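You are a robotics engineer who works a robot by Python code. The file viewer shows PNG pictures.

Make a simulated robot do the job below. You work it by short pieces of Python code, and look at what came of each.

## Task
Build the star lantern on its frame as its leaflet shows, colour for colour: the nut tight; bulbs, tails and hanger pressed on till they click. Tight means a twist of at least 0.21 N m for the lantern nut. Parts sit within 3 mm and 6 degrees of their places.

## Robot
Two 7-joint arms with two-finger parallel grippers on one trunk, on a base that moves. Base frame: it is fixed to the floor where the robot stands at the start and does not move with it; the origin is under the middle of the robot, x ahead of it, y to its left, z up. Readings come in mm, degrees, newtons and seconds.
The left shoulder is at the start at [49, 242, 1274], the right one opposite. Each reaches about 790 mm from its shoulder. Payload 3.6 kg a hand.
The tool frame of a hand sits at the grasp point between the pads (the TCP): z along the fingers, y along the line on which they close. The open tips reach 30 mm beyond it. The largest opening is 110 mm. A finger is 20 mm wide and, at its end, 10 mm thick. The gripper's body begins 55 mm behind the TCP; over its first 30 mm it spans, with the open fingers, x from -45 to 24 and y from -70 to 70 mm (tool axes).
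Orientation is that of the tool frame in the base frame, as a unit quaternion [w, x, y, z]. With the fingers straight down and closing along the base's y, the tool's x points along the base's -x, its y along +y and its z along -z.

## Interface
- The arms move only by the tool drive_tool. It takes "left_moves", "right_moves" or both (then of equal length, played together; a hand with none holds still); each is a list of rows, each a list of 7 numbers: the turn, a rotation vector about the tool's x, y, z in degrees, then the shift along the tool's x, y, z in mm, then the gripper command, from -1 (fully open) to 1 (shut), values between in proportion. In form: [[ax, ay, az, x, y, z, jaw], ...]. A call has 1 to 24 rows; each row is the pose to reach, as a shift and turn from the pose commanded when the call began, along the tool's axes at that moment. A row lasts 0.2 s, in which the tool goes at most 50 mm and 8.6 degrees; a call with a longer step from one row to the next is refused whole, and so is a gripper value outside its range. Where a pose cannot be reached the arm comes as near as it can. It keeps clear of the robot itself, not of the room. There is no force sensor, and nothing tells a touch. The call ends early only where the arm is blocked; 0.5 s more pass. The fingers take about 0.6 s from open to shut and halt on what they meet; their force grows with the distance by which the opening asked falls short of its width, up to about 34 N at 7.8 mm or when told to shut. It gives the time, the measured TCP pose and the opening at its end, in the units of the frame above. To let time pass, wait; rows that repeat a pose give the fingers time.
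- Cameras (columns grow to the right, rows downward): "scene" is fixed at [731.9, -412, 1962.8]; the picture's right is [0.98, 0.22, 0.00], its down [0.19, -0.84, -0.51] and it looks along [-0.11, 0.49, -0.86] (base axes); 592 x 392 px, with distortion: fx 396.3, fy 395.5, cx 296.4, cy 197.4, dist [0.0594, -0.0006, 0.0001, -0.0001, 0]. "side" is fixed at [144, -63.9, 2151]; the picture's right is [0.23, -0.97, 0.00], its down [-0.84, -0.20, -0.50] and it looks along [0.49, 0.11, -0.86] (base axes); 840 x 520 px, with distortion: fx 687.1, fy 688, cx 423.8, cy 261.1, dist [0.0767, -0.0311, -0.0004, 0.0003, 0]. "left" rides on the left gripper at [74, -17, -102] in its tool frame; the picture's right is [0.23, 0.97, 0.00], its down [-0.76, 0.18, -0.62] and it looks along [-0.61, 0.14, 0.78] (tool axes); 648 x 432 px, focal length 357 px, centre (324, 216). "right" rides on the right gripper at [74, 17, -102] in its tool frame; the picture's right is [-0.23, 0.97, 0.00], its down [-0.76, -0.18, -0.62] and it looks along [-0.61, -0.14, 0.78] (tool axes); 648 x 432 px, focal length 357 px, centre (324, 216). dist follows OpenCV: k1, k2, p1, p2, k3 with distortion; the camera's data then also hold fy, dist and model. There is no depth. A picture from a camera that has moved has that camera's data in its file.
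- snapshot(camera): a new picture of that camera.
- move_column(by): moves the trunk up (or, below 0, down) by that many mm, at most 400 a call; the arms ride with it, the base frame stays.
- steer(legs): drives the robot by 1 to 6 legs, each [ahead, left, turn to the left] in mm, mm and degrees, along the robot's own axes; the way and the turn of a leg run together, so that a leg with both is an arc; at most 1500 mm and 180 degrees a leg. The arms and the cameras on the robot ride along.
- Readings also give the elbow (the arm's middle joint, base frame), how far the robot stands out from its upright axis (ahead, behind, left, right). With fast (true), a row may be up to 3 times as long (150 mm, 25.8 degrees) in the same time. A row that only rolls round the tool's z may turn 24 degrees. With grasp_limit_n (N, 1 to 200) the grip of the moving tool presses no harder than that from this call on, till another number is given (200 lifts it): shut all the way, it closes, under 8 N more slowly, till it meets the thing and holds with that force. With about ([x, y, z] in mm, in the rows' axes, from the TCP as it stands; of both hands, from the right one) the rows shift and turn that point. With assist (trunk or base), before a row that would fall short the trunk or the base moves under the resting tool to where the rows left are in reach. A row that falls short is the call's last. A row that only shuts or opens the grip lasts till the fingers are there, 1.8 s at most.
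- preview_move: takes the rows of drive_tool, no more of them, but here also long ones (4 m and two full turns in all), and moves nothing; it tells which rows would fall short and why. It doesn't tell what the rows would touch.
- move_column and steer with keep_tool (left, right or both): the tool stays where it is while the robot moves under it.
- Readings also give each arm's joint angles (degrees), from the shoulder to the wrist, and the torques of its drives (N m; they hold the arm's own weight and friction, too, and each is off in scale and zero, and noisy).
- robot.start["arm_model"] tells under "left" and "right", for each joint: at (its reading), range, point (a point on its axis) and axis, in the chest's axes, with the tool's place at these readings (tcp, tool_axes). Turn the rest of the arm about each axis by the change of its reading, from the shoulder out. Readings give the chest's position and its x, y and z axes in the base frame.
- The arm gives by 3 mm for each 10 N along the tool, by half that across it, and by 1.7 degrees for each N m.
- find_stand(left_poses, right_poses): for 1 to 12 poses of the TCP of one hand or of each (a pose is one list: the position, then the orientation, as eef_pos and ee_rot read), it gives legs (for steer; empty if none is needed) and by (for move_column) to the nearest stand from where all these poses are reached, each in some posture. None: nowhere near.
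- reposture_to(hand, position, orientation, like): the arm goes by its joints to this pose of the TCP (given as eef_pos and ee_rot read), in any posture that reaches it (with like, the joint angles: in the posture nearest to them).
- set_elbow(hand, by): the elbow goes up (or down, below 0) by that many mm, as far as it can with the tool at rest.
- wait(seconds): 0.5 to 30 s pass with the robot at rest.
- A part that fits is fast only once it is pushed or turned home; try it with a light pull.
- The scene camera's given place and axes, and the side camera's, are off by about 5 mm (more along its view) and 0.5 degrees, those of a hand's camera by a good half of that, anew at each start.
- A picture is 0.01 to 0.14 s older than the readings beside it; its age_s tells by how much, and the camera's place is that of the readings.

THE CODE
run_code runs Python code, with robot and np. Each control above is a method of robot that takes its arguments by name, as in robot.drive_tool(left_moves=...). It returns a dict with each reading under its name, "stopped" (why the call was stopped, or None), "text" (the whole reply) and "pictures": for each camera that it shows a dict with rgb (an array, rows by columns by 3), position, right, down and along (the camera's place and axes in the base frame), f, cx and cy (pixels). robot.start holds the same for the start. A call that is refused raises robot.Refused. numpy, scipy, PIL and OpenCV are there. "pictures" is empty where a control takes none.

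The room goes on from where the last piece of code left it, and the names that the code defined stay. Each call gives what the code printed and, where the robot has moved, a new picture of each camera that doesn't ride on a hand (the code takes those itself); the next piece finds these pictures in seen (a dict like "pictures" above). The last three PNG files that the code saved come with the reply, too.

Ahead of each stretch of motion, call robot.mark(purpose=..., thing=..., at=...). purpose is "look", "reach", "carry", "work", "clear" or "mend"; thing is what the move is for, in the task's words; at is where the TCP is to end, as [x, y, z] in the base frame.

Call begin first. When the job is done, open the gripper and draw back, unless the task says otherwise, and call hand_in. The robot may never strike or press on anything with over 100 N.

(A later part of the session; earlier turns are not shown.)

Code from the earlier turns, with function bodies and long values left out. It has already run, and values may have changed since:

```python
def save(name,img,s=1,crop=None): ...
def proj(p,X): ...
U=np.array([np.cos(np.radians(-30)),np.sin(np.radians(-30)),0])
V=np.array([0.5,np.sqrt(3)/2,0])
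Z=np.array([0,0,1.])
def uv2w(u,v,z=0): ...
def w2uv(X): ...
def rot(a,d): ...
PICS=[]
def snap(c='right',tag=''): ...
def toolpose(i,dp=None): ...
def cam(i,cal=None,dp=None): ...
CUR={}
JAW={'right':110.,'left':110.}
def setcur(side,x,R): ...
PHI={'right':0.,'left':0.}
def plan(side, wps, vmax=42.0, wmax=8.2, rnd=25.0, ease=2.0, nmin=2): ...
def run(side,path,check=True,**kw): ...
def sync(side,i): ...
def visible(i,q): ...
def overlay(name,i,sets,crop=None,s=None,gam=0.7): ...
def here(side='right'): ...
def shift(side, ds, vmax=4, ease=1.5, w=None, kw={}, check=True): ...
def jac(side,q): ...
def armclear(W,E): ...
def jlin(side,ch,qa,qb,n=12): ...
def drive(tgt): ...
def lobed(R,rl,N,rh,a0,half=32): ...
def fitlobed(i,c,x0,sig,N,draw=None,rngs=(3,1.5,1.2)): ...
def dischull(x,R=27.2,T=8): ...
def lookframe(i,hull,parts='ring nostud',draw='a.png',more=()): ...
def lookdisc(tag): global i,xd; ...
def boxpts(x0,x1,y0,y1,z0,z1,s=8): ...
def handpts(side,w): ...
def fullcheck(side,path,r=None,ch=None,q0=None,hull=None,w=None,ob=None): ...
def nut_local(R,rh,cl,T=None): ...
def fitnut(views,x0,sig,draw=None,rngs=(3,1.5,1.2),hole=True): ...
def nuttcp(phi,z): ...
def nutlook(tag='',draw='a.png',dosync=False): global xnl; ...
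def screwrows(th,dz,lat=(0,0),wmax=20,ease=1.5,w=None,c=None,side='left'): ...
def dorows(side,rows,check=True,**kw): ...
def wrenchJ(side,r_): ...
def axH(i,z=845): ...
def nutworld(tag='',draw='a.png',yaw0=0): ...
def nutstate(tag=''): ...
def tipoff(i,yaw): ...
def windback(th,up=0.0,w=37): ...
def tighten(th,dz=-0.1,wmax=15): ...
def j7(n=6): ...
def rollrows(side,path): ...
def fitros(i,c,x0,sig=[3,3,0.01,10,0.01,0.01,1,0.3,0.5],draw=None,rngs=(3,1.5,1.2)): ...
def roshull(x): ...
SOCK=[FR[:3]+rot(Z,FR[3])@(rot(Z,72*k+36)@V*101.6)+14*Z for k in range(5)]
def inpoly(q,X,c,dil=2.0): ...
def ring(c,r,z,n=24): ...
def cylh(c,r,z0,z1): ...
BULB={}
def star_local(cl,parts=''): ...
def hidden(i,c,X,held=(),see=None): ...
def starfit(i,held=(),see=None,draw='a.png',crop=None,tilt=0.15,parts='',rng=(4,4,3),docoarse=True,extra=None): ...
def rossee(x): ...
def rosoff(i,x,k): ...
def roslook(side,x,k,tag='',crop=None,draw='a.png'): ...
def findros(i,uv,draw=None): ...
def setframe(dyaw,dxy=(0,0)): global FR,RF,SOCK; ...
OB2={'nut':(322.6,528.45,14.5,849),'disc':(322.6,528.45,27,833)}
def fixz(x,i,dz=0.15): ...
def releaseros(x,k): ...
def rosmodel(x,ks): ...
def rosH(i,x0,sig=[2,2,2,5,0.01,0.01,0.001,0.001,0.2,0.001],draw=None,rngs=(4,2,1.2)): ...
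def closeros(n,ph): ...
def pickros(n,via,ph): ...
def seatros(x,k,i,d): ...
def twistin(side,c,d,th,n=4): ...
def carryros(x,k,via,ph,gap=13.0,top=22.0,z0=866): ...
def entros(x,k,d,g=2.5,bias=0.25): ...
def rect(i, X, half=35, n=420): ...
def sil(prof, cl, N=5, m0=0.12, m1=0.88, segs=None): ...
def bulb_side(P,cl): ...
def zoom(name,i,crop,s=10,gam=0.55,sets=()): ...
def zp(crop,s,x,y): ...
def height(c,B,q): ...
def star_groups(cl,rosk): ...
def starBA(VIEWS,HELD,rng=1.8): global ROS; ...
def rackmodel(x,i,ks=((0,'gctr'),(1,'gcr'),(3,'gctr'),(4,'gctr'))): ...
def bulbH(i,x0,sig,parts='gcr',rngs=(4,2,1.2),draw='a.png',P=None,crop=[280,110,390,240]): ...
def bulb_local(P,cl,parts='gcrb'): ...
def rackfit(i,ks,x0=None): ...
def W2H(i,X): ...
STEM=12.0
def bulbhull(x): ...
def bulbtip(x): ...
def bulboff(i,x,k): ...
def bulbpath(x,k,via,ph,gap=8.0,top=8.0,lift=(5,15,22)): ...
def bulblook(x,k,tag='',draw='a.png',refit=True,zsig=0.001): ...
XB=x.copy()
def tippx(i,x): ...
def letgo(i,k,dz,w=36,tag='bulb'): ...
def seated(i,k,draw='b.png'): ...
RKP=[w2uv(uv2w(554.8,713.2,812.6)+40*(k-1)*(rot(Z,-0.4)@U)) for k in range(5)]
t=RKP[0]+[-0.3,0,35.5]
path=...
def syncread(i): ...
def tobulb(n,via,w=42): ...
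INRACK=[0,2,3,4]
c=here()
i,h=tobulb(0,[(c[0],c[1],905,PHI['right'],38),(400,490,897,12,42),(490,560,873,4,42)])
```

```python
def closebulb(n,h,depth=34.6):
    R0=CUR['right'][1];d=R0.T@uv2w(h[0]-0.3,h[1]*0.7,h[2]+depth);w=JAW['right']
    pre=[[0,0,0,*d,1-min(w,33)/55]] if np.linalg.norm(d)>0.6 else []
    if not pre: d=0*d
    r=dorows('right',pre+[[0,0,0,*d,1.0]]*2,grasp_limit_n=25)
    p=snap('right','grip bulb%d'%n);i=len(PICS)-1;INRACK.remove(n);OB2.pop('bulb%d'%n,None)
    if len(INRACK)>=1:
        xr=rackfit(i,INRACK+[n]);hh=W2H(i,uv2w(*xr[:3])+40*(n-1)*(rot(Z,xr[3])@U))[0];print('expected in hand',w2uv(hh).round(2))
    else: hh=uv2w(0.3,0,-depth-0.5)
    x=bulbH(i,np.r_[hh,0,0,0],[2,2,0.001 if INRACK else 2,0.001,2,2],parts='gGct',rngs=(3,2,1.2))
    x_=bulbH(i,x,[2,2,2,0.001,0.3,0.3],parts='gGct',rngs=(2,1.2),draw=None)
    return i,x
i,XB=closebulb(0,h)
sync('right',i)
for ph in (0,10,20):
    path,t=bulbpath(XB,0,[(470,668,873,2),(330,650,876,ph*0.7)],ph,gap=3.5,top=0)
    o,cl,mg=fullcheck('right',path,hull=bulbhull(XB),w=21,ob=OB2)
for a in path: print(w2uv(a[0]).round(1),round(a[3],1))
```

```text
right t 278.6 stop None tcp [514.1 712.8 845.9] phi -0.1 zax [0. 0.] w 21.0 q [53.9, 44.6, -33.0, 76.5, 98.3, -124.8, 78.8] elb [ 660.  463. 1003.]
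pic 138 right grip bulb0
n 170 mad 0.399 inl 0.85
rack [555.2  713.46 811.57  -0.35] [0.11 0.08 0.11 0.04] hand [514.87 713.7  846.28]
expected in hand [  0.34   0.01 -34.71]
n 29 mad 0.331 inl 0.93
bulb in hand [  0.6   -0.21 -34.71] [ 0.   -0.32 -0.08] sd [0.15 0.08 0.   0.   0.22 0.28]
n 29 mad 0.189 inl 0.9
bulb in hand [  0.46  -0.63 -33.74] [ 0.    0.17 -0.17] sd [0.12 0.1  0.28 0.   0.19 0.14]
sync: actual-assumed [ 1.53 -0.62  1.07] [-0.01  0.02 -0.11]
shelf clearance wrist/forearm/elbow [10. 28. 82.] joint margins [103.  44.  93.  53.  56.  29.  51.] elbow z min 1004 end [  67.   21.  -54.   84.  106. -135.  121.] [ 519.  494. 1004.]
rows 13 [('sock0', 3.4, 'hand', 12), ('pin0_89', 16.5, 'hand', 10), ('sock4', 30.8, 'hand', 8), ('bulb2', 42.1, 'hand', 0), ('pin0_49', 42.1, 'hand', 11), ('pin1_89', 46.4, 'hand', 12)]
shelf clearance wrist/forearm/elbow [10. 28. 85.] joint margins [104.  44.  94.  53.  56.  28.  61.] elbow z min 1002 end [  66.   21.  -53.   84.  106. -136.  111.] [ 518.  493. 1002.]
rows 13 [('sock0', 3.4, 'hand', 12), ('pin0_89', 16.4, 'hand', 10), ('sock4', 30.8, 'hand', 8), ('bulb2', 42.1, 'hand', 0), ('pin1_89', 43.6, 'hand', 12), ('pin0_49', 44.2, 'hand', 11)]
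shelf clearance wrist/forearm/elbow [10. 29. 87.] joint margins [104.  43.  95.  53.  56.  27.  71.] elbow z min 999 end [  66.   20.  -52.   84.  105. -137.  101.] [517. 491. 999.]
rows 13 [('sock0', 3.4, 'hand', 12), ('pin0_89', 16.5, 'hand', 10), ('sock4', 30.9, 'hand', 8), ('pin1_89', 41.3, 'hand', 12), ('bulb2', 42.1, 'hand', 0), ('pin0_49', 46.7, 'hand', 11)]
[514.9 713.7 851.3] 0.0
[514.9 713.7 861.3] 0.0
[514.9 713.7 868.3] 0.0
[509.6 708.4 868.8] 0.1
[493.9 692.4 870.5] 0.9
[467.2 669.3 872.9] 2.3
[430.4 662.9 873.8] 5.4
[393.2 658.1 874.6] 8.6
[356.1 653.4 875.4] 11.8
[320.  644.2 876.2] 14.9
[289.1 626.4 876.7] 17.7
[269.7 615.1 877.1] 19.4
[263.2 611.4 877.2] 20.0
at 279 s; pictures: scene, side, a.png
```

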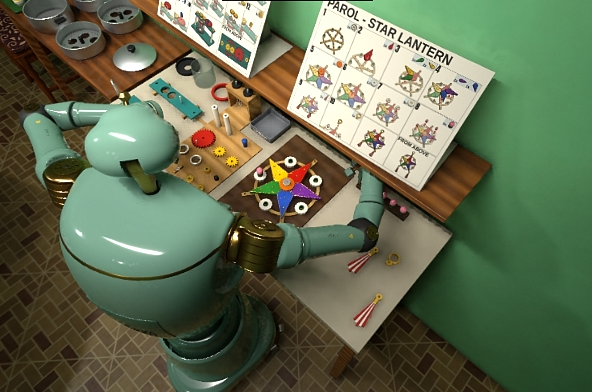

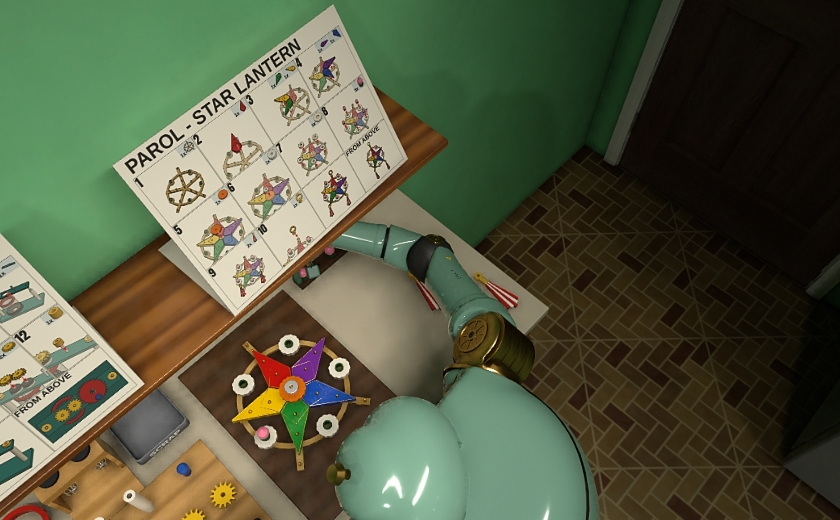

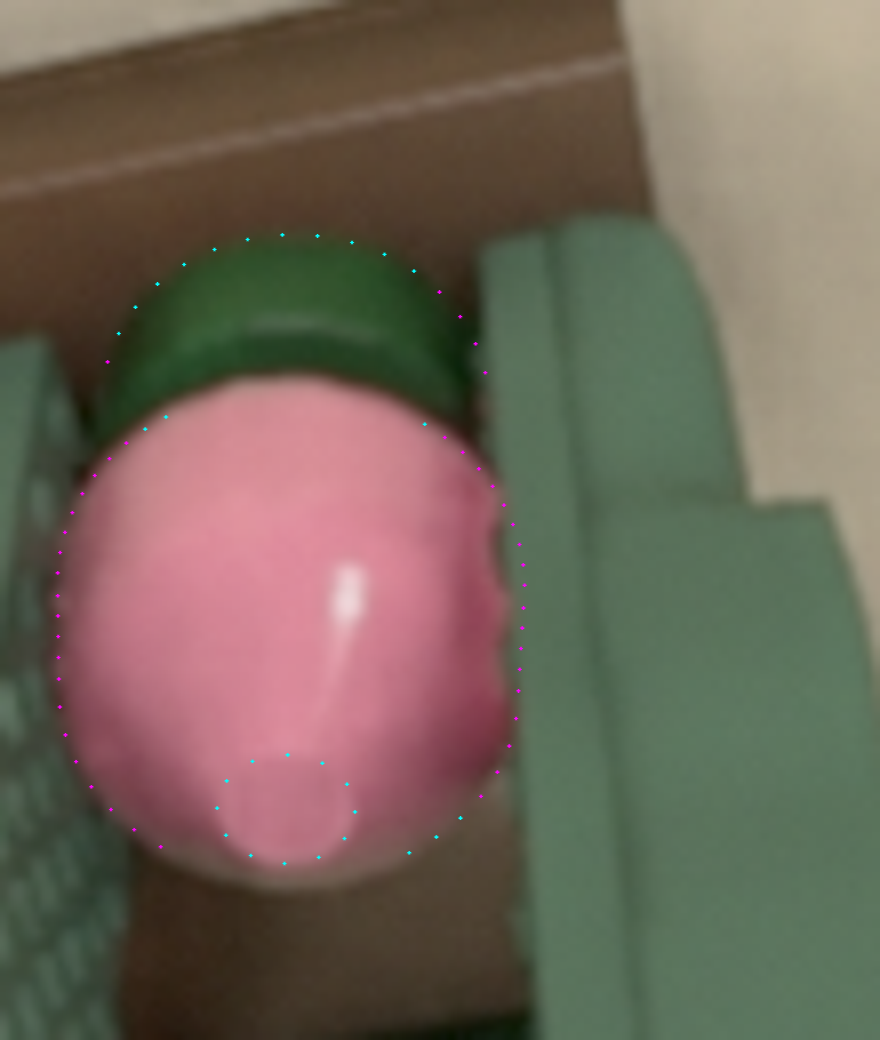

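```python
def setdepth(i,x,z):
    x=x.copy();x[2]=z;return bulbH(i,x,[2,2,0.001,0.001,0.4,0.3],parts='gGct',rngs=(2,1.2),draw=None)
XB=setdepth(i,XB,-34.4)
def carrybulb(x,k,via,ph,gap=7.0,top=6.0,**kw):
    path,t=bulbpath(x,k,via,ph,gap=gap,top=top,**kw)
    ob={n:v for n,v in OB2.items() if not n.startswith('bulb')}
    o,cl,mg=fullcheck('right',path,hull=bulbhull(x),w=21,ob=ob);assert cl>4 and mg>4
    robot.mark(purpose='carry',thing='bulb',at=uv2w(t[0],t[1],827-x[2]).tolist())
    r=run('right',path);i,_,d=bulblook(x,k,'bulb hover',refit=False);print('tip in hand',tippx(i,x));return i,d
i,d=carrybulb(XB,0,[(470,668,873,2),(330,648,878,12)],16,gap=5.5,top=0)
```

```text
n 29 mad 0.299 inl 0.93
bulb in hand [  0.57  -0.35 -34.4 ] [-0.   -0.15 -0.15] sd [0.12 0.07 0.   0.   0.19 0.21]
shelf clearance wrist/forearm/elbow [ 8. 27. 85.] joint margins [104.  44.  94.  53.  56.  27.  67.] elbow z min 1001 end [  66.   21.  -53.   84.  106. -137.  105.] [ 517.  492. 1001.]
rows 13 [('sock0', 5.4, 'hand', 11), ('pin0_89', 15.7, 'hand', 10), ('sock4', 30.4, 'hand', 8), ('pin1_89', 43.1, 'hand', 12), ('pin0_49', 46.2, 'hand', 11), ('pin1_49', 57.6, 'hand', 12)]
right t 281.6 stop None tcp [262.1 612.3 878. ] phi 15.71 zax [-0.09 -0.21] w 21.0 q [66.1, 20.5, -52.7, 83.6, 105.4, -135.7, 104.8] elb [ 519.  494. 1004.]
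pic 139 right bulb hover
sd [0.03 0.02 0.09 0.02 0.06 0.04]
n 394 mad 0.29 inl 0.93
hand [262.49 611.54 876.63] 15.21 dp [ 0.16 -0.77 -0.61] [-0.07 -0.05 -0.5 ]
offset [-0.68 -0.24  3.23] actual-cmd [-0.66  0.01 -2.27] [16.62, 0.73, 7.01, 2.97, -0.19, 0.06, -0.23]
tip in hand [0.02 0.11]
at 282 s; pictures: scene, side, a.png
```

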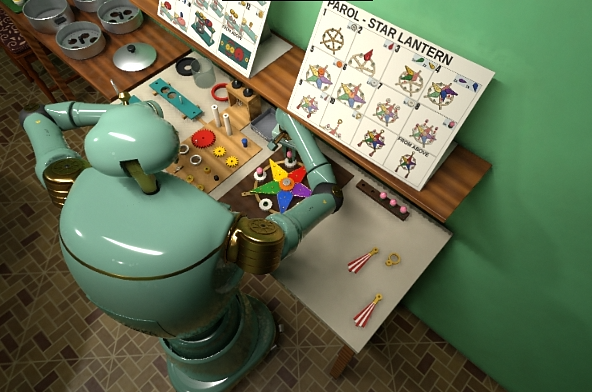

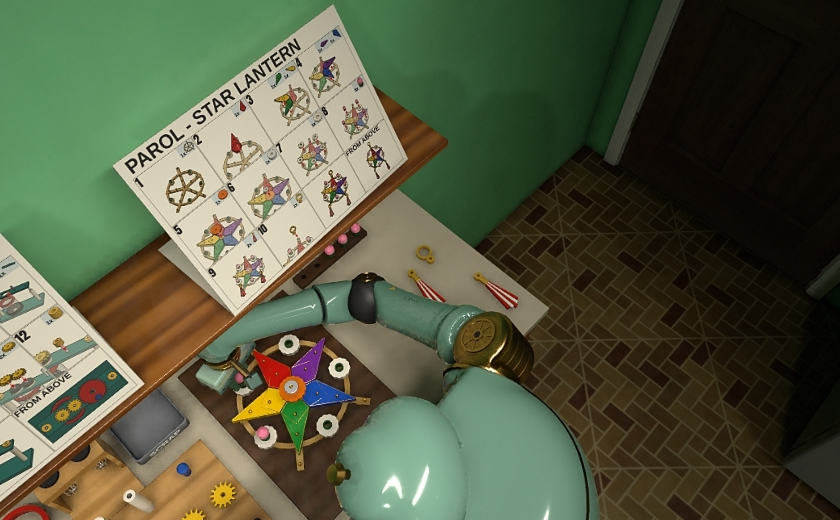

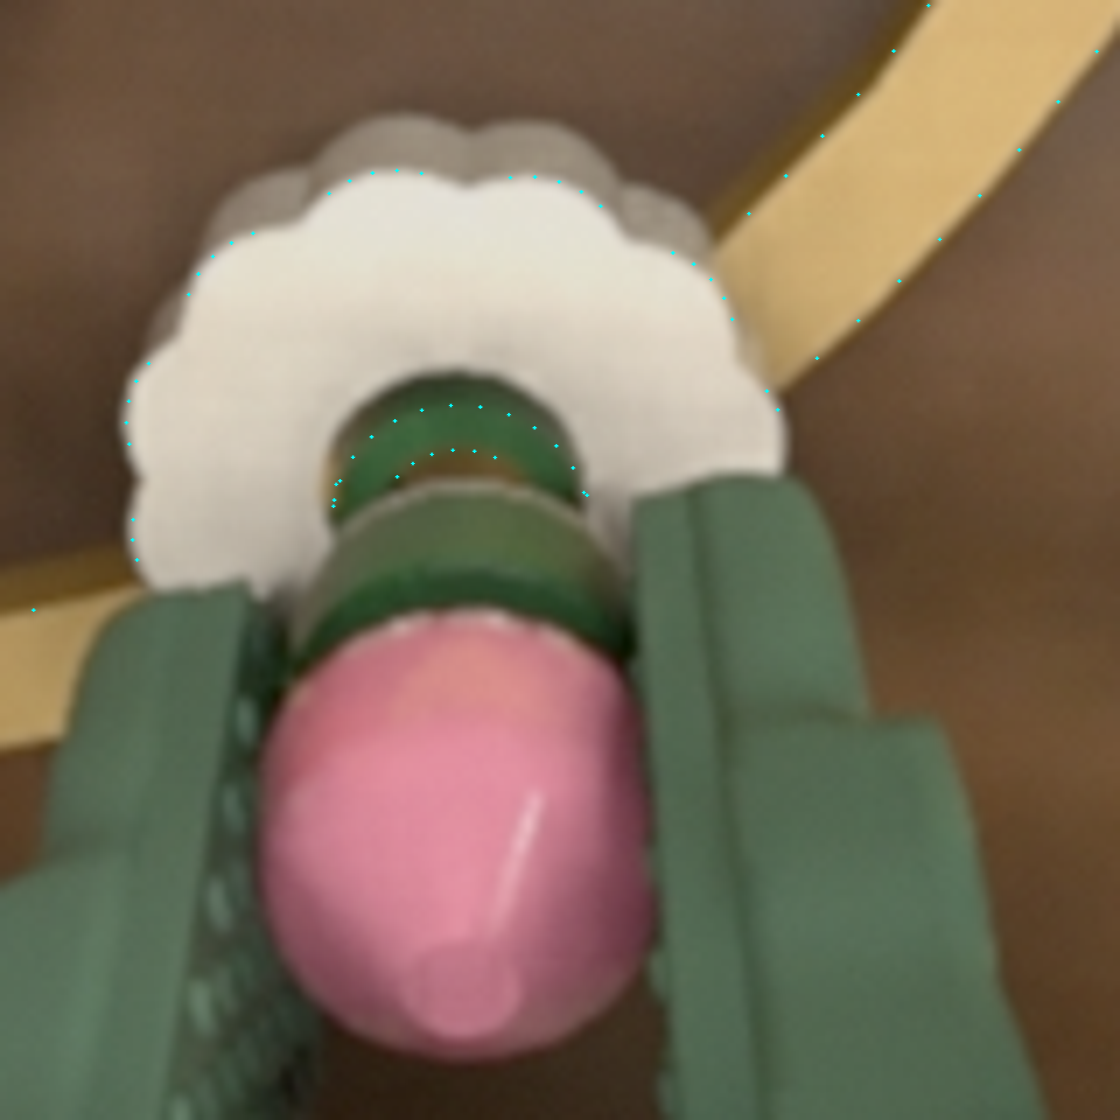

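```python
def enterbulb(x,k,i,d,bias=(0.15,0.1)):
    sync('right',i);e=d[:2]-np.array(bias)
    robot.mark(purpose='carry',thing='bulb',at=uv2w(*(here()-d+[0,0,-12])).tolist())
    r=shift('right',[[-e[0],-e[1],min(-d[2]+2.0,-0.8)],[-e[0],-e[1],-d[2]-3.6]],vmax=2.5)
    i,_,d=bulblook(x,k,'bulb in',refit=False);print('tip in hand',tippx(i,x));return i,d
i,d=enterbulb(XB,0,i,d)
```

```text
sync: actual-assumed [-0.66  0.01 -2.27] [-0.3   0.02 -0.79]
right t 282.9 stop None tcp [263.1 611.9 871. ] phi 15.71 zax [-0.13 -0.32] w 21.0 q [65.3, 20.5, -52.5, 83.5, 104.1, -134.8, 103.8] elb [518. 489. 997.]
pic 140 right bulb in
sd [0.03 0.02 0.09 0.02 0.05 0.04]
n 367 mad 0.288 inl 0.94
hand [263.46 611.52 870.48] 15.19 dp [ 0.18 -0.66 -0.43] [-0.09 -0.09 -0.5 ]
offset [ 0.27 -0.28 -2.92] actual-cmd [ 0.13 -0.37  0.68] [15.99, 0.94, 6.61, 3.37, -0.1, -0.06, -0.15]
tip in hand [-0.02  0.09]
at 283 s; pictures: scene, side, a.png
```

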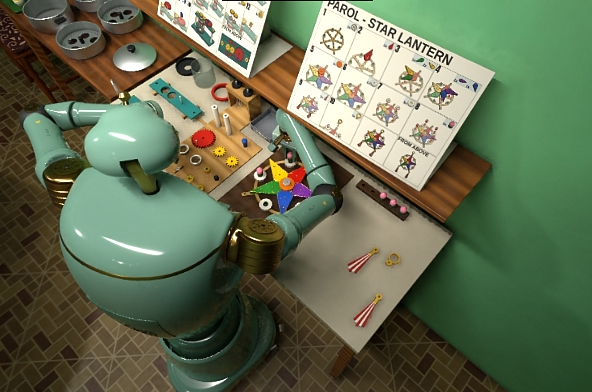

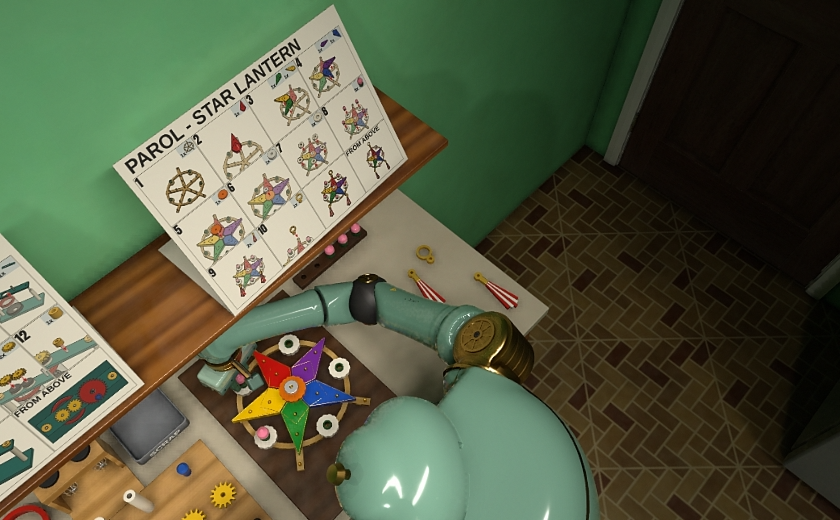

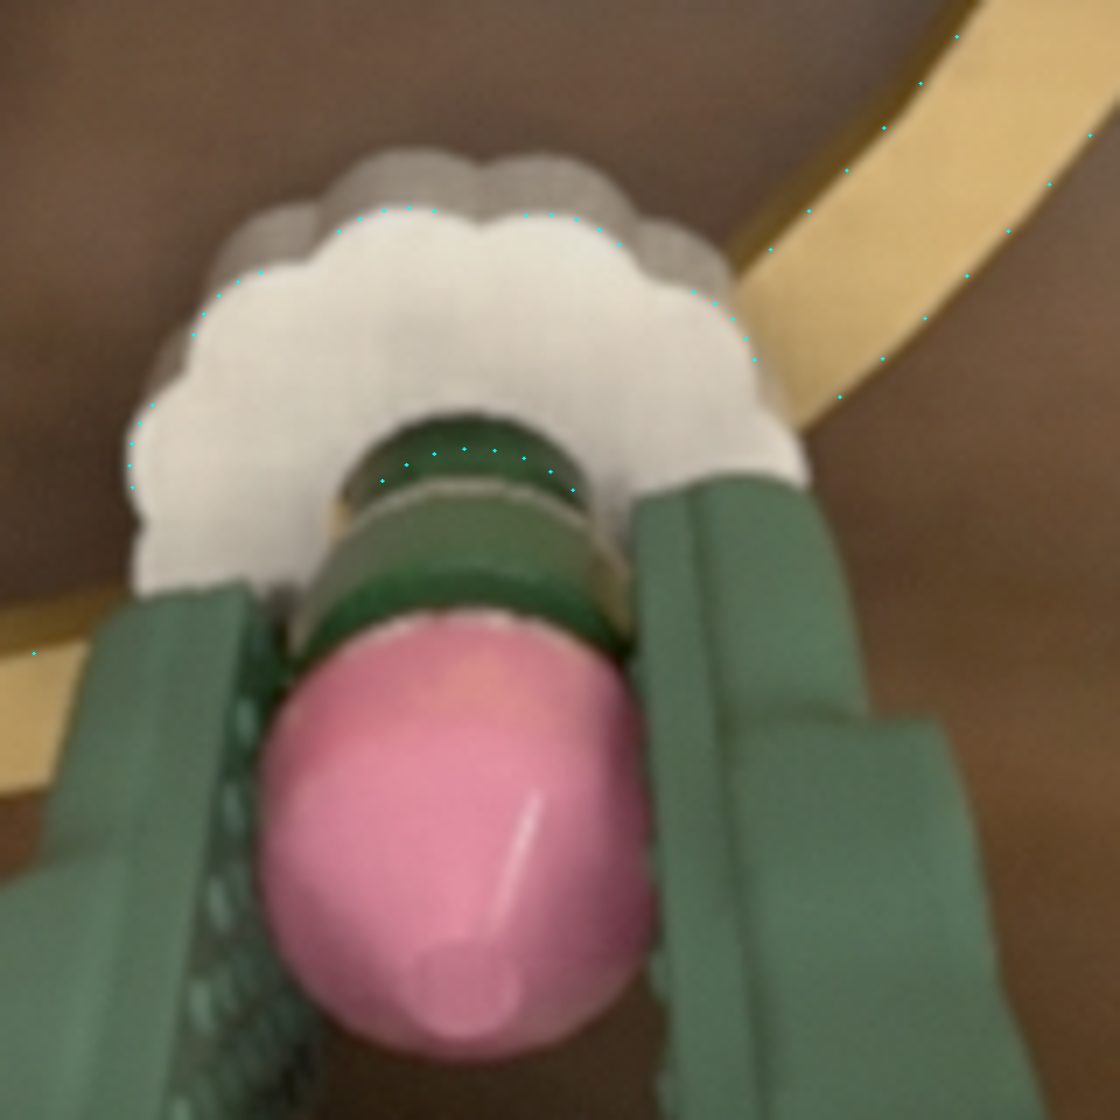

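```python
def pressbulb(x,k,i,d,over=6.0):
    lag=(toolpose(i)[0]-CUR['right'][0])[2];assert lag<1.3 and d[2]<-2,'not in'
    robot.mark(purpose='work',thing='bulb',at=uv2w(*(here()+[0,0,-(d[2]+STEM)+lag])).tolist())
    e=0.5*(d[:2]-[0.15,0.1])
    r=shift('right',[[-e[0],-e[1],-(d[2]+STEM)+lag-over]],vmax=2.6)
    i,_,d=bulblook(x,k,'bulb pressed',refit=False);g=d[2]+STEM;print('PRESSED collar gap',g.round(2),'tip in hand',tippx(i,x))
    assert g<0.6,'not home'
    lag=(toolpose(i)[0]-CUR['right'][0])[2]
    robot.mark(purpose='work',thing='bulb',at=uv2w(*(here()+[0,0,lag+2])).tolist())
    r=shift('right',[[0,0,lag+3.2]],vmax=3.0)
    i,_,d=bulblook(x,k,'bulb pull',refit=False,draw='b.png');print('PULLED collar gap',(d[2]+STEM).round(2),'tip in hand',tippx(i,x));return i,d
i,d=pressbulb(XB,0,i,d)
```

```text
right t 284.8 stop None tcp [262.4 612.6 861.6] phi 15.62 zax [-0.11  0.04] w 21.0 q [64.0, 20.0, -52.1, 82.6, 101.3, -133.1, 101.6] elb [514. 486. 990.]
pic 141 right bulb pressed
sd [0.03 0.02 0.08 0.02 0.05 0.03]
n 341 mad 0.286 inl 0.94
hand [263.39 612.27 860.1 ] 15.27 dp [ 0.45 -0.7  -1.07] [-0.17 -0.12 -0.38]
offset [  0.19   0.61 -13.3 ] actual-cmd [0.12 0.19 4.7 ] [11.76, 1.12, 4.35, 2.17, 0.04, 0.17, -0.17]
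PRESSED collar gap -1.3 tip in hand [-0.01  0.03]
right t 286.2 stop None tcp [264.7 612.6 864.4] phi 15.62 zax [-0.15 -0.06] w 21.0 q [63.8, 20.0, -51.2, 83.3, 102.1, -134.7, 102.8] elb [518. 487. 991.]
pic 142 right bulb pull
sd [0.03 0.02 0.07 0.02 0.04 0.03]
n 348 mad 0.286 inl 0.94
hand [263.23 612.51 860.06] 15.25 dp [-1.26 -0.43 -4.5 ] [-0.87 -0.54 -0.39]
offset [  0.34   0.23 -13.33] actual-cmd [-0.04  0.43 -3.24] [17.17, 0.46, 7.04, 3.33, -0.04, -0.07, -0.17]
PULLED collar gap -1.33 tip in hand [-0.03 -0.14]
at 286 s; pictures: scene, side, a.png, b.png
```

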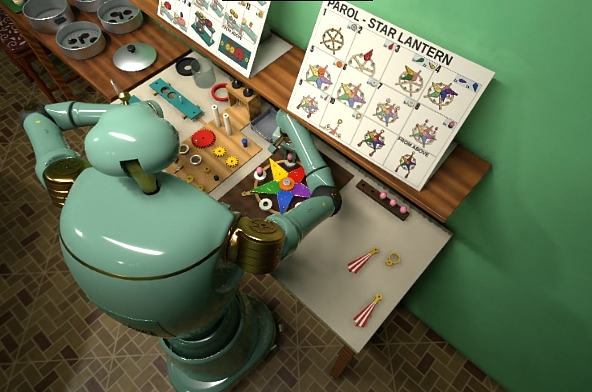

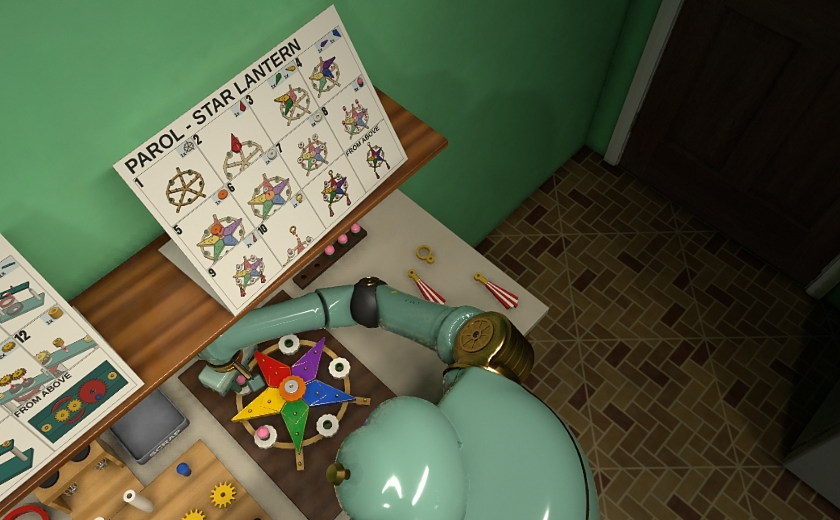

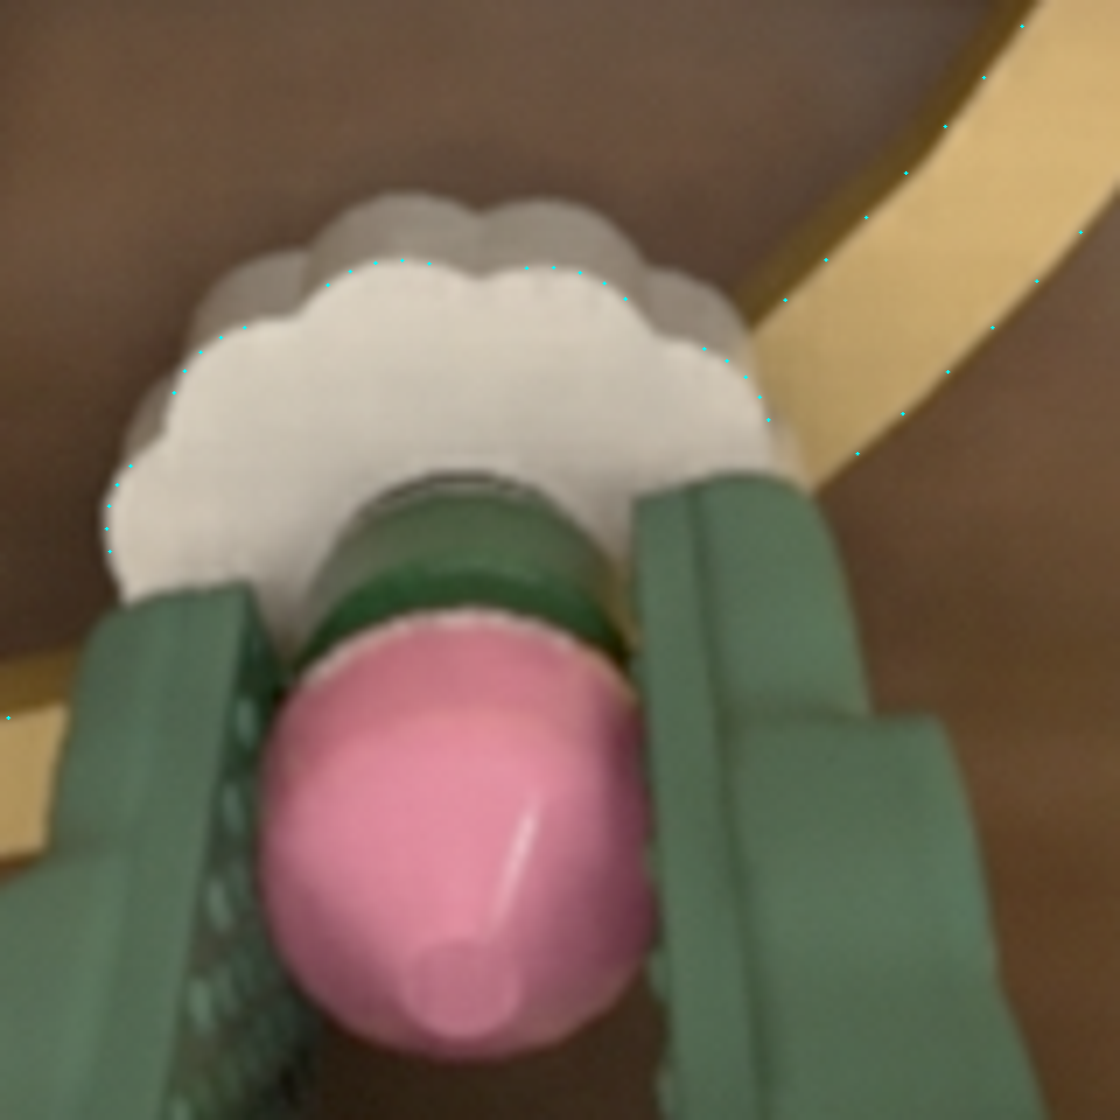

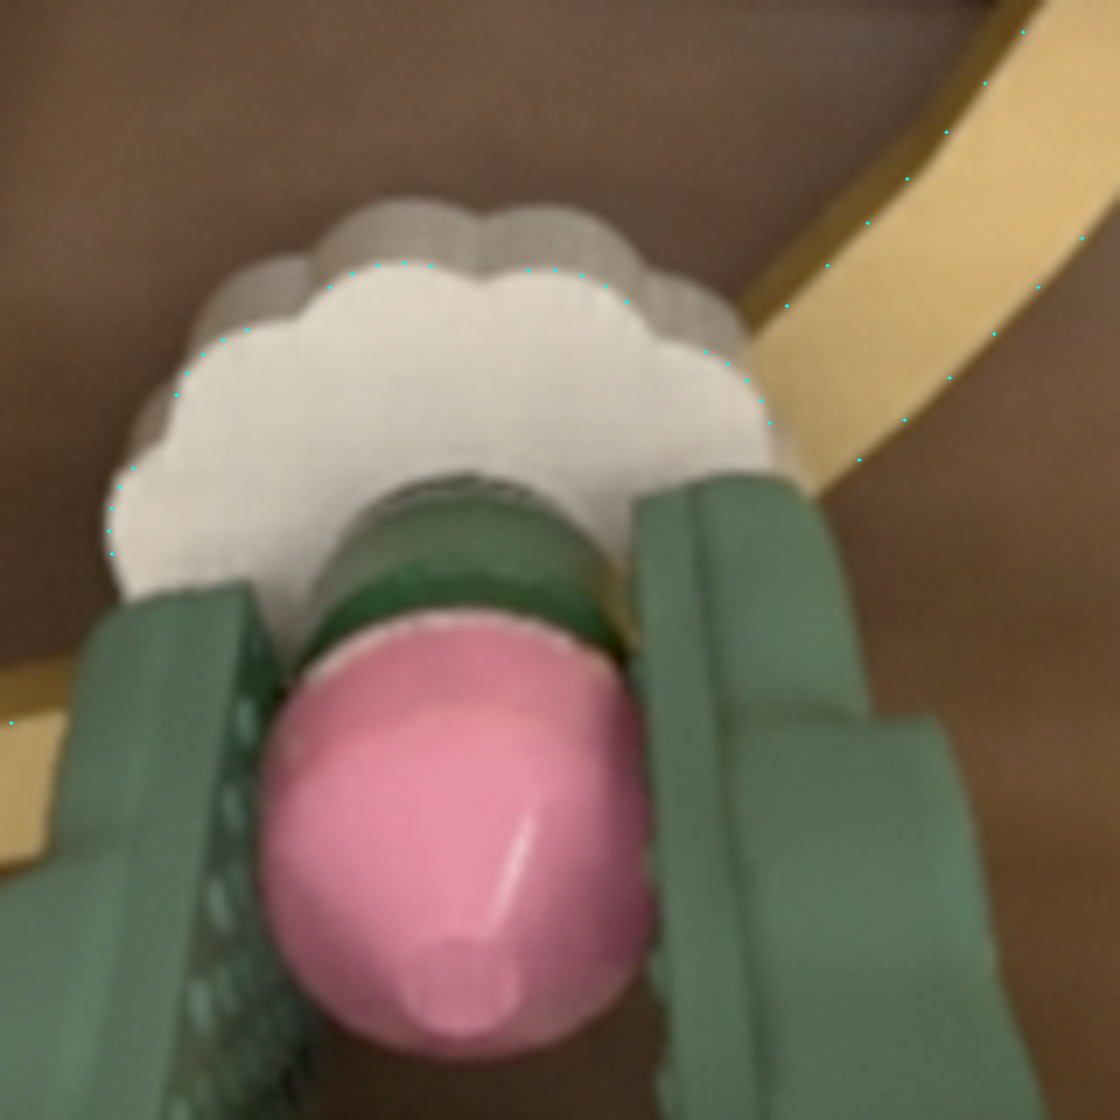

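```python
def releasebulb(i,k,dz):
    r=letgo(i,k,dz);BULB[k]=True;OB2['sock%d'%k]=(*w2uv(SOCK[k])[:2],11.5,861.5)
    p=snap('right','bulb released');i=len(PICS)-1
    starfit(i,crop=[250,70,410,230]);seated(i,k,draw='a.png');syncread(i);return i
i=releasebulb(i,0,-3.3)
c=here();b=w2uv(rot(Z,PHI['right'])@V);t=RKP[3]
path=plan('right',[(c[0]-36*b[0],c[1]-36*b[1],872,PHI['right']-2,37),(480,600,870,5,33),(t[0]-6,650,861,0,28),(t[0]-0.3,672,857,0,28)],rnd=12,vmax=40,ease=2.5)
o,cl,mg=fullcheck('right',path,ob=OB2)
for a in path: print(w2uv(a[0]).round(1),round(a[3],1))
```

```text
right t 287.0 stop None tcp [263.9 612.2 860.6] phi 15.78 zax [0.24 0.28] w 36.0 q [63.6, 19.8, -51.4, 83.1, 101.5, -134.7, 102.6] elb [515. 485. 989.]
pic 143 right bulb released
sd [0.03 0.02 0.09 0.02 0.06 0.04]
n 324 mad 0.294 inl 0.94
hand [263.86 611.62 861.13] 15.28 dp [-0.38 -1.19 -0.33] [-0.23 -0.01 -0.42]
n 52 mad 0.301 inl 0.83
bulb in hand [ -0.14  -0.36 -34.13] [ 0. -0. -0.] sd [0.04 0.04 0.   0.   0.   0.  ]
bulb vs seat (forward error = 0.7 x height error) [ 0.11 -0.09 -0.  ]
shelf clearance wrist/forearm/elbow [15. 34. 98.] joint margins [99. 44. 93. 35. 53. 27. 57.] elbow z min 989 end [  37.   63.  -22.   87.  105. -117.   69.] [ 753.  408. 1031.]
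rows 14 [('sock0', 6.4, 'hand', 0), ('sock4', 13.9, 'hand', 5), ('pin0_49', 14.1, 'hand', 2), ('pin1_89', 16.7, 'hand', 1), ('disc', 17.0, 'hand', 3), ('bulb4', 19.8, 'hand', 13)]
[265.7 604.9 863.2] 15.2
[271.5 584.7 869.6] 13.8
[303.2 580.2 871.7] 12.0
[339.6 584.3 871.4] 10.6
[375.9 588.4 871. ] 9.1
[412.2 592.4 870.7] 7.7
[448.5 596.5 870.3] 6.3
[484.6 601.8 869.7] 4.9
[519.2 613.2 867.6] 3.7
[553.8 624.8 865.5] 2.5
[588.4 636.4 863.4] 1.4
[621.1 647.7 861.4] 0.3
[632.7 665.  858.3] 0.0
[634.5 672.  857. ] 0.0
at 287 s; pictures: scene, side, a.png
```

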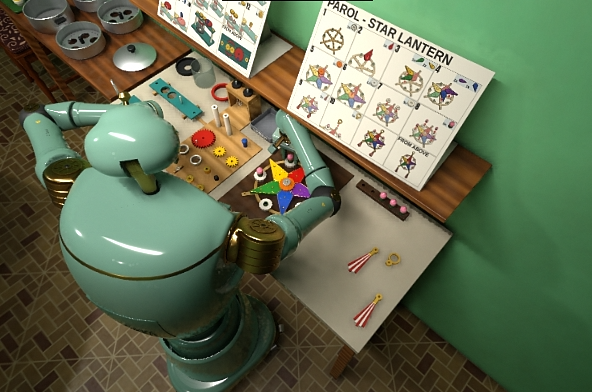

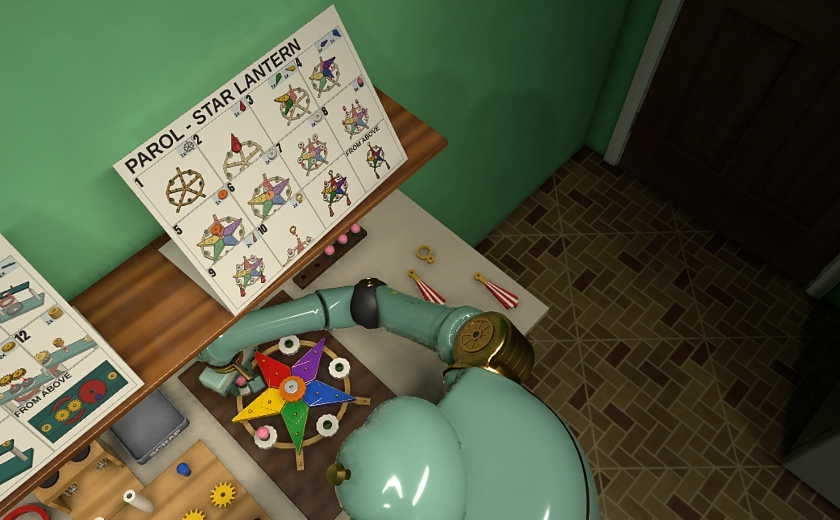

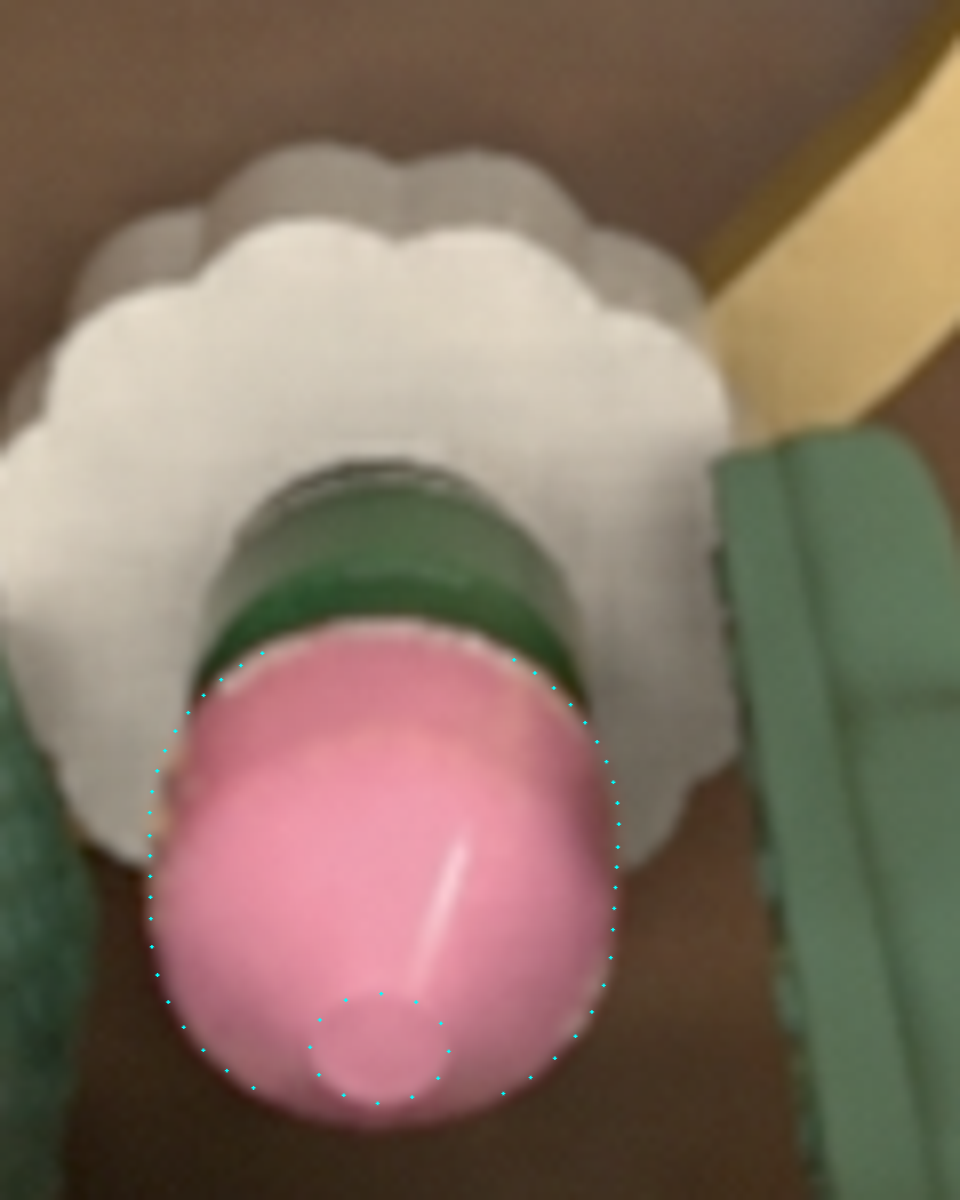

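```python
path=plan('right',[(c[0]-44*b[0],c[1]-44*b[1],873,PHI['right']-2,37),(480,600,870,5,33),(t[0]-6,650,861,0,28),(t[0]-0.3,672,857,0,28)],rnd=10,vmax=38,ease=3)
o,cl,mg=fullcheck('right',path,ob=OB2);assert cl>5
print([tuple(w2uv(a[0]).round(1)) for a in path[:5]])
robot.mark(purpose='reach',thing='bulb',at=uv2w(t[0],t[1],847.5).tolist())
r=run('right',path);p=snap('right','before bulb3');i=len(PICS)-1
xr=rackfit(i,INRACK);tb=uv2w(*xr[:3])+40*2*(rot(Z,xr[3])@U);print(w2uv(tb),w2uv(W2H(i,tb)[0]))
q=proj(cam(i),np.vstack([m[0] for m in rackmodel(xr,i,[(k,'gGct') for k in INRACK])]));overlay('c.png',i,[(q[visible(i,q)],(0,255,255))],crop=[160,140,480,320],s=4)
```

```text
shelf clearance wrist/forearm/elbow [14. 33. 97.] joint margins [99. 44. 92. 35. 53. 27. 55.] elbow z min 989 end [  37.   63.  -22.   87.  105. -117.   69.] [ 753.  408. 1032.]
rows 15 [('sock0', 6.3, 'hand', 0), ('disc', 13.0, 'hand', 4), ('sock4', 14.9, 'hand', 6), ('pin0_49', 14.9, 'hand', 4), ('pin1_89', 17.6, 'hand', 2), ('pin1_49', 18.4, 'hand', 3)]
[(np.float64(265.4), np.float64(606.1), np.float64(862.7)), (np.float64(269.9), np.float64(589.5), np.float64(867.3)), (np.float64(286.5), np.float64(570.8), np.float64(872.8)), (np.float64(321.8), np.float64(576.1), np.float64(872.3)), (np.float64(357.0), np.float64(581.5), np.float64(871.8))]
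right t 290.5 stop None tcp [634.7 670.9 857.5] phi 0.41 zax [-0.31 -0.09] w 28.3 q [36.2, 63.3, -21.9, 87.2, 105.3, -116.8, 68.3] elb [ 753.  407. 1032.]
pic 144 right before bulb3
n 80 mad 0.37 inl 0.86
rack [555.04 711.7  813.8    0.21] [0.05 0.24 0.19 0.2 ] hand [634.77 671.14 856.92]
[635.03528195 711.99603567 813.80431985] [  0.80656514  40.93413311 -43.03109316]
at 290 s; pictures: scene, side, c.png
```

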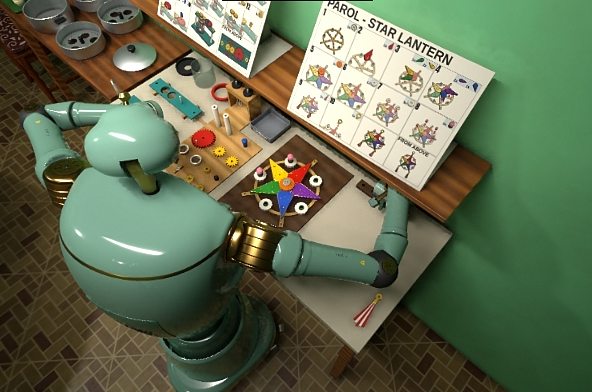

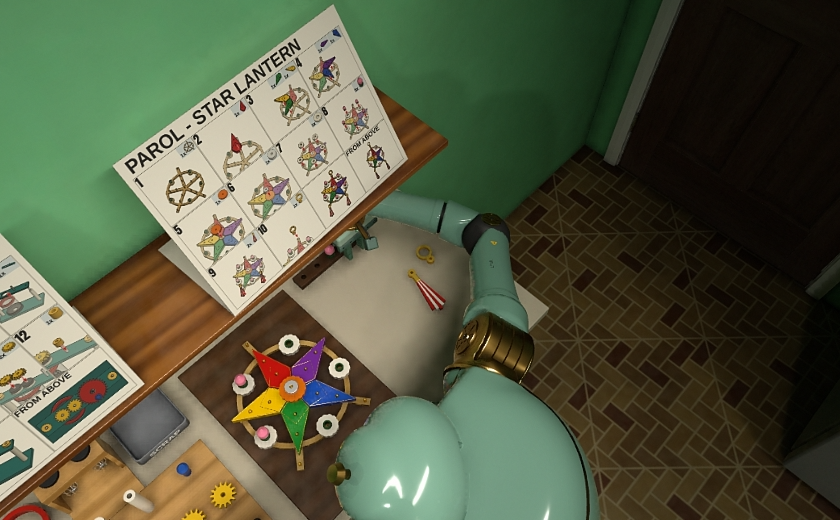

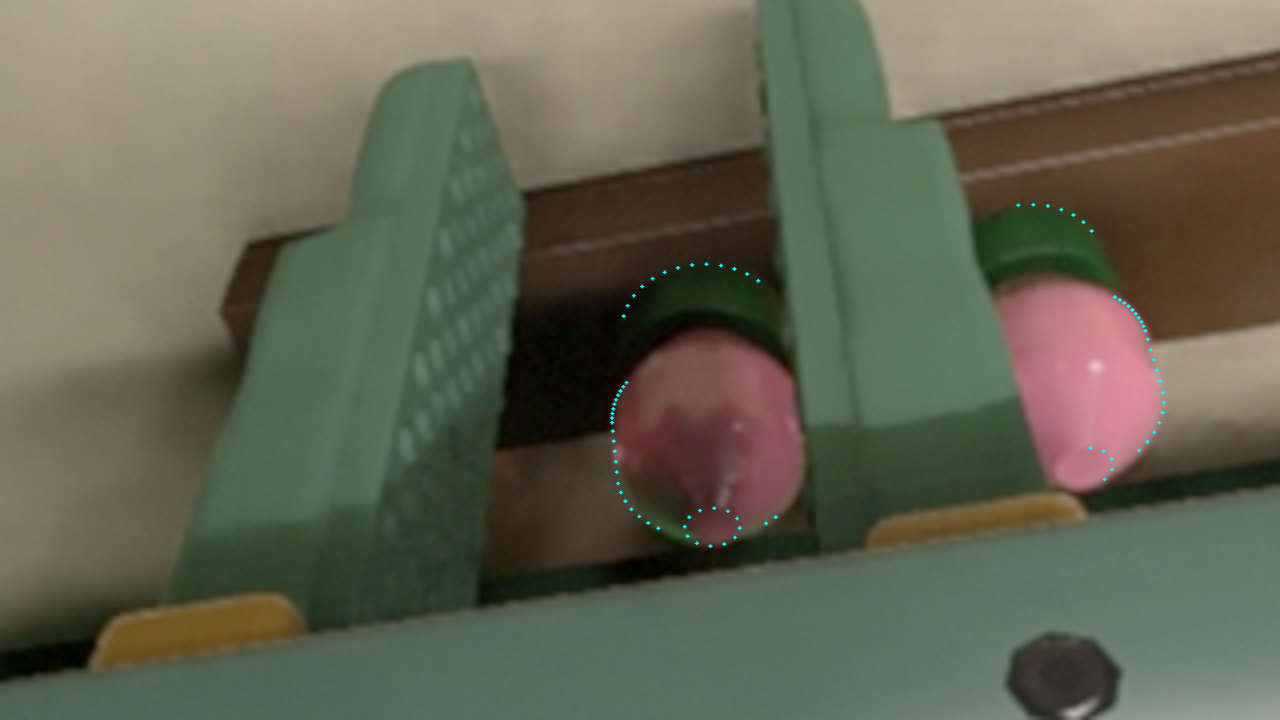

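```python
c=here();t=np.array([c[0]-0.2,712.3,846.8])
path=plan('right',[(t[0],t[1]-20,t[2]+6,0,28),(t[0],t[1],t[2],0,28)],rnd=10,vmax=12,ease=1.5)
r=run('right',path);p=snap('right','at bulb3');i=len(PICS)-1
xr=rackfit(i,INRACK);h=w2uv(W2H(i,uv2w(*xr[:3])+40*2*(rot(Z,xr[3])@U))[0]);print(h.round(2))
save('c.png',p['rgb'],s=1.5)
```

```text
right t 291.8 stop None tcp [633.3 713.  845.9] phi 0.16 zax [-0.37 -0.18] w 27.8 q [45.8, 55.5, -24.4, 73.1, 99.5, -118.9, 61.6] elb [ 717.  431. 1019.]
pic 145 right at bulb3
n 142 mad 0.286 inl 0.92
rack [554.83 713.59 812.21  -0.47] [0.02 0.06 0.06 0.04] hand [633.85 712.45 845.48]
[  1.18   0.59 -33.25]
at 292 s; pictures: scene, side, c.png
```

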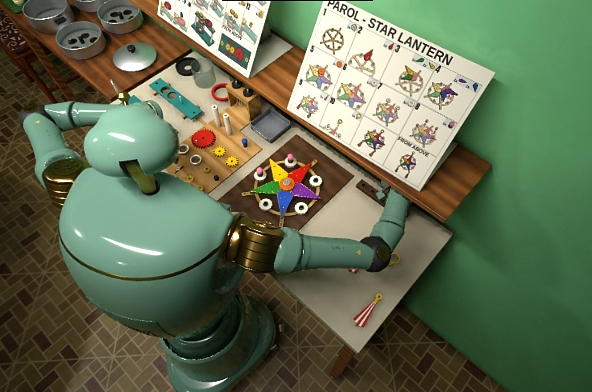

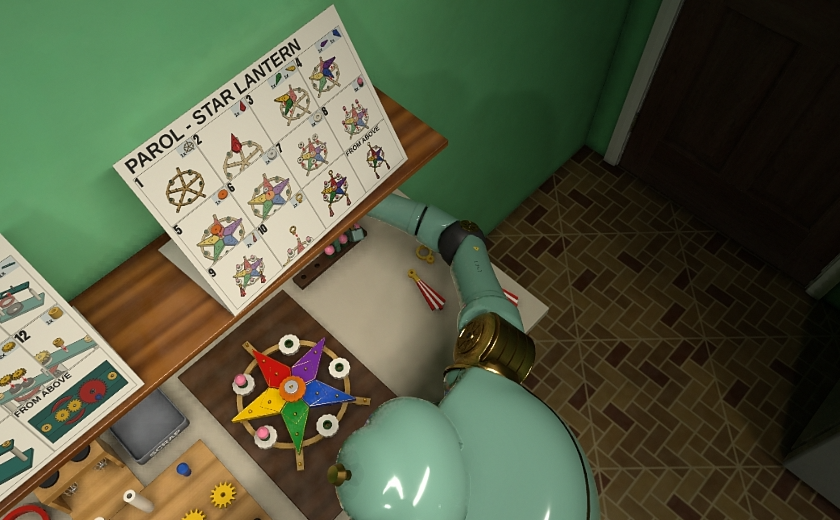

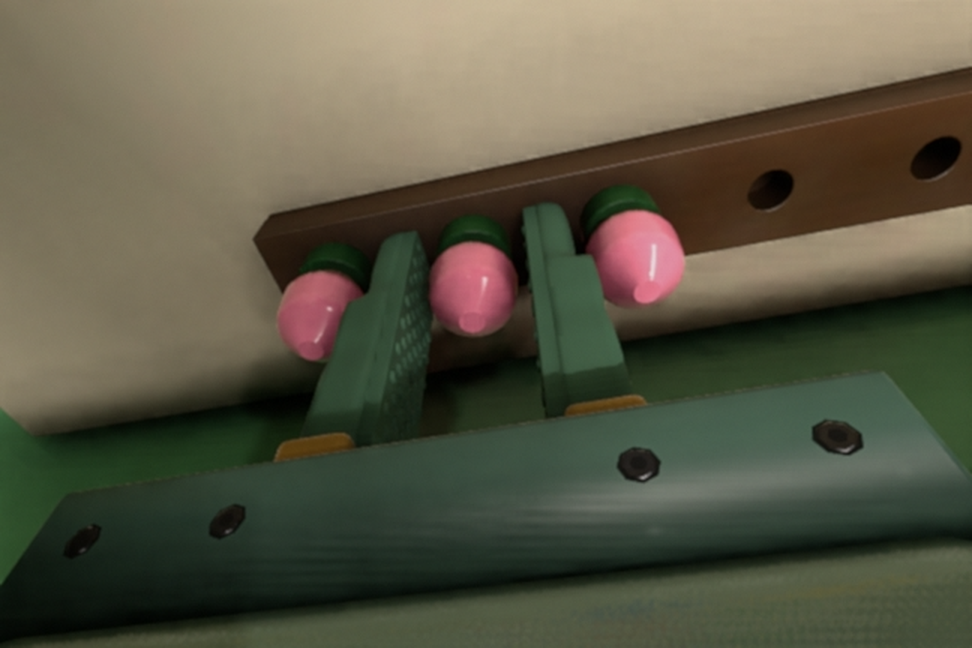

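```python
i,XB=closebulb(3,h,depth=34.0)
sync('right',i)
for ph in (10,25,40):
    path,t=bulbpath(XB,2,[(585,590,870,3),(500,490,884,ph*0.5),(400,445,888,ph*0.8)],ph,gap=7,top=5)
    o,cl,mg=fullcheck('right',path,hull=bulbhull(XB),w=21,ob=OB2)
```

```text
right t 292.9 stop None tcp [633.2 714.1 847.1] phi 0.26 zax [-0.2   0.11] w 21.1 q [46.0, 55.4, -24.4, 72.9, 99.1, -118.7, 61.4] elb [ 716.  437. 1017.]
pic 146 right grip bulb3
n 123 mad 0.307 inl 0.88
rack [554.14 713.45 813.41  -0.29] [0.02 0.06 0.06 0.04] hand [633.38 714.42 846.72]
expected in hand [  0.89  -1.44 -33.31]
n 30 mad 0.148 inl 0.97
bulb in hand [  0.47  -0.69 -33.31] [-0.   -0.03 -0.08] sd [0.04 0.03 0.   0.   0.07 0.09]
n 30 mad 0.142 inl 0.97
bulb in hand [  0.38  -1.   -32.64] [ 0.    0.28 -0.15] sd [0.08 0.07 0.2  0.   0.13 0.08]
sync: actual-assumed [-1.8   1.71 -0.82] [0.11 0.23 0.26]
shelf clearance wrist/forearm/elbow [ 12.  27. 100.] joint margins [91. 57. 82.  6. 45. 23. 21.] elbow z min 986 end [  59.   34.  -65.  129.  118. -141.  150.] [595. 477. 986.]
rows 17 [('bulb2', 0.8, 'hand', 0), ('bulb4', 3.8, 'hand', 0), ('sock2', 7.0, 'hand', 16), ('pin3_89', 17.1, 'hand', 14), ('sock3', 29.7, 'hand', 12), ('pin2_89', 41.1, 'hand', 16)]
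shelf clearance wrist/forearm/elbow [ 12.  27. 100.] joint margins [91. 57. 83.  6. 44. 22. 35.] elbow z min 983 end [  59.   34.  -64.  129.  118. -142.  136.] [594. 475. 983.]
rows 17 [('bulb2', 0.8, 'hand', 0), ('bulb4', 3.8, 'hand', 0), ('sock2', 7.0, 'hand', 16), ('pin3_89', 17.0, 'hand', 14), ('sock3', 29.7, 'hand', 12), ('pin2_89', 43.9, 'hand', 16)]
shelf clearance wrist/forearm/elbow [ 12.  27. 100.] joint margins [91. 56. 83.  6. 44. 20. 49.] elbow z min 980 end [  58.   33.  -64.  129.  119. -144.  122.] [593. 474. 980.]
rows 17 [('bulb2', 0.8, 'hand', 0), ('bulb4', 3.8, 'hand', 0), ('sock2', 7.0, 'hand', 16), ('pin3_89', 17.0, 'hand', 14), ('sock3', 29.6, 'hand', 12), ('pin3_49', 43.0, 'hand', 14)]
at 293 s; pictures: scene, side, a.png
```

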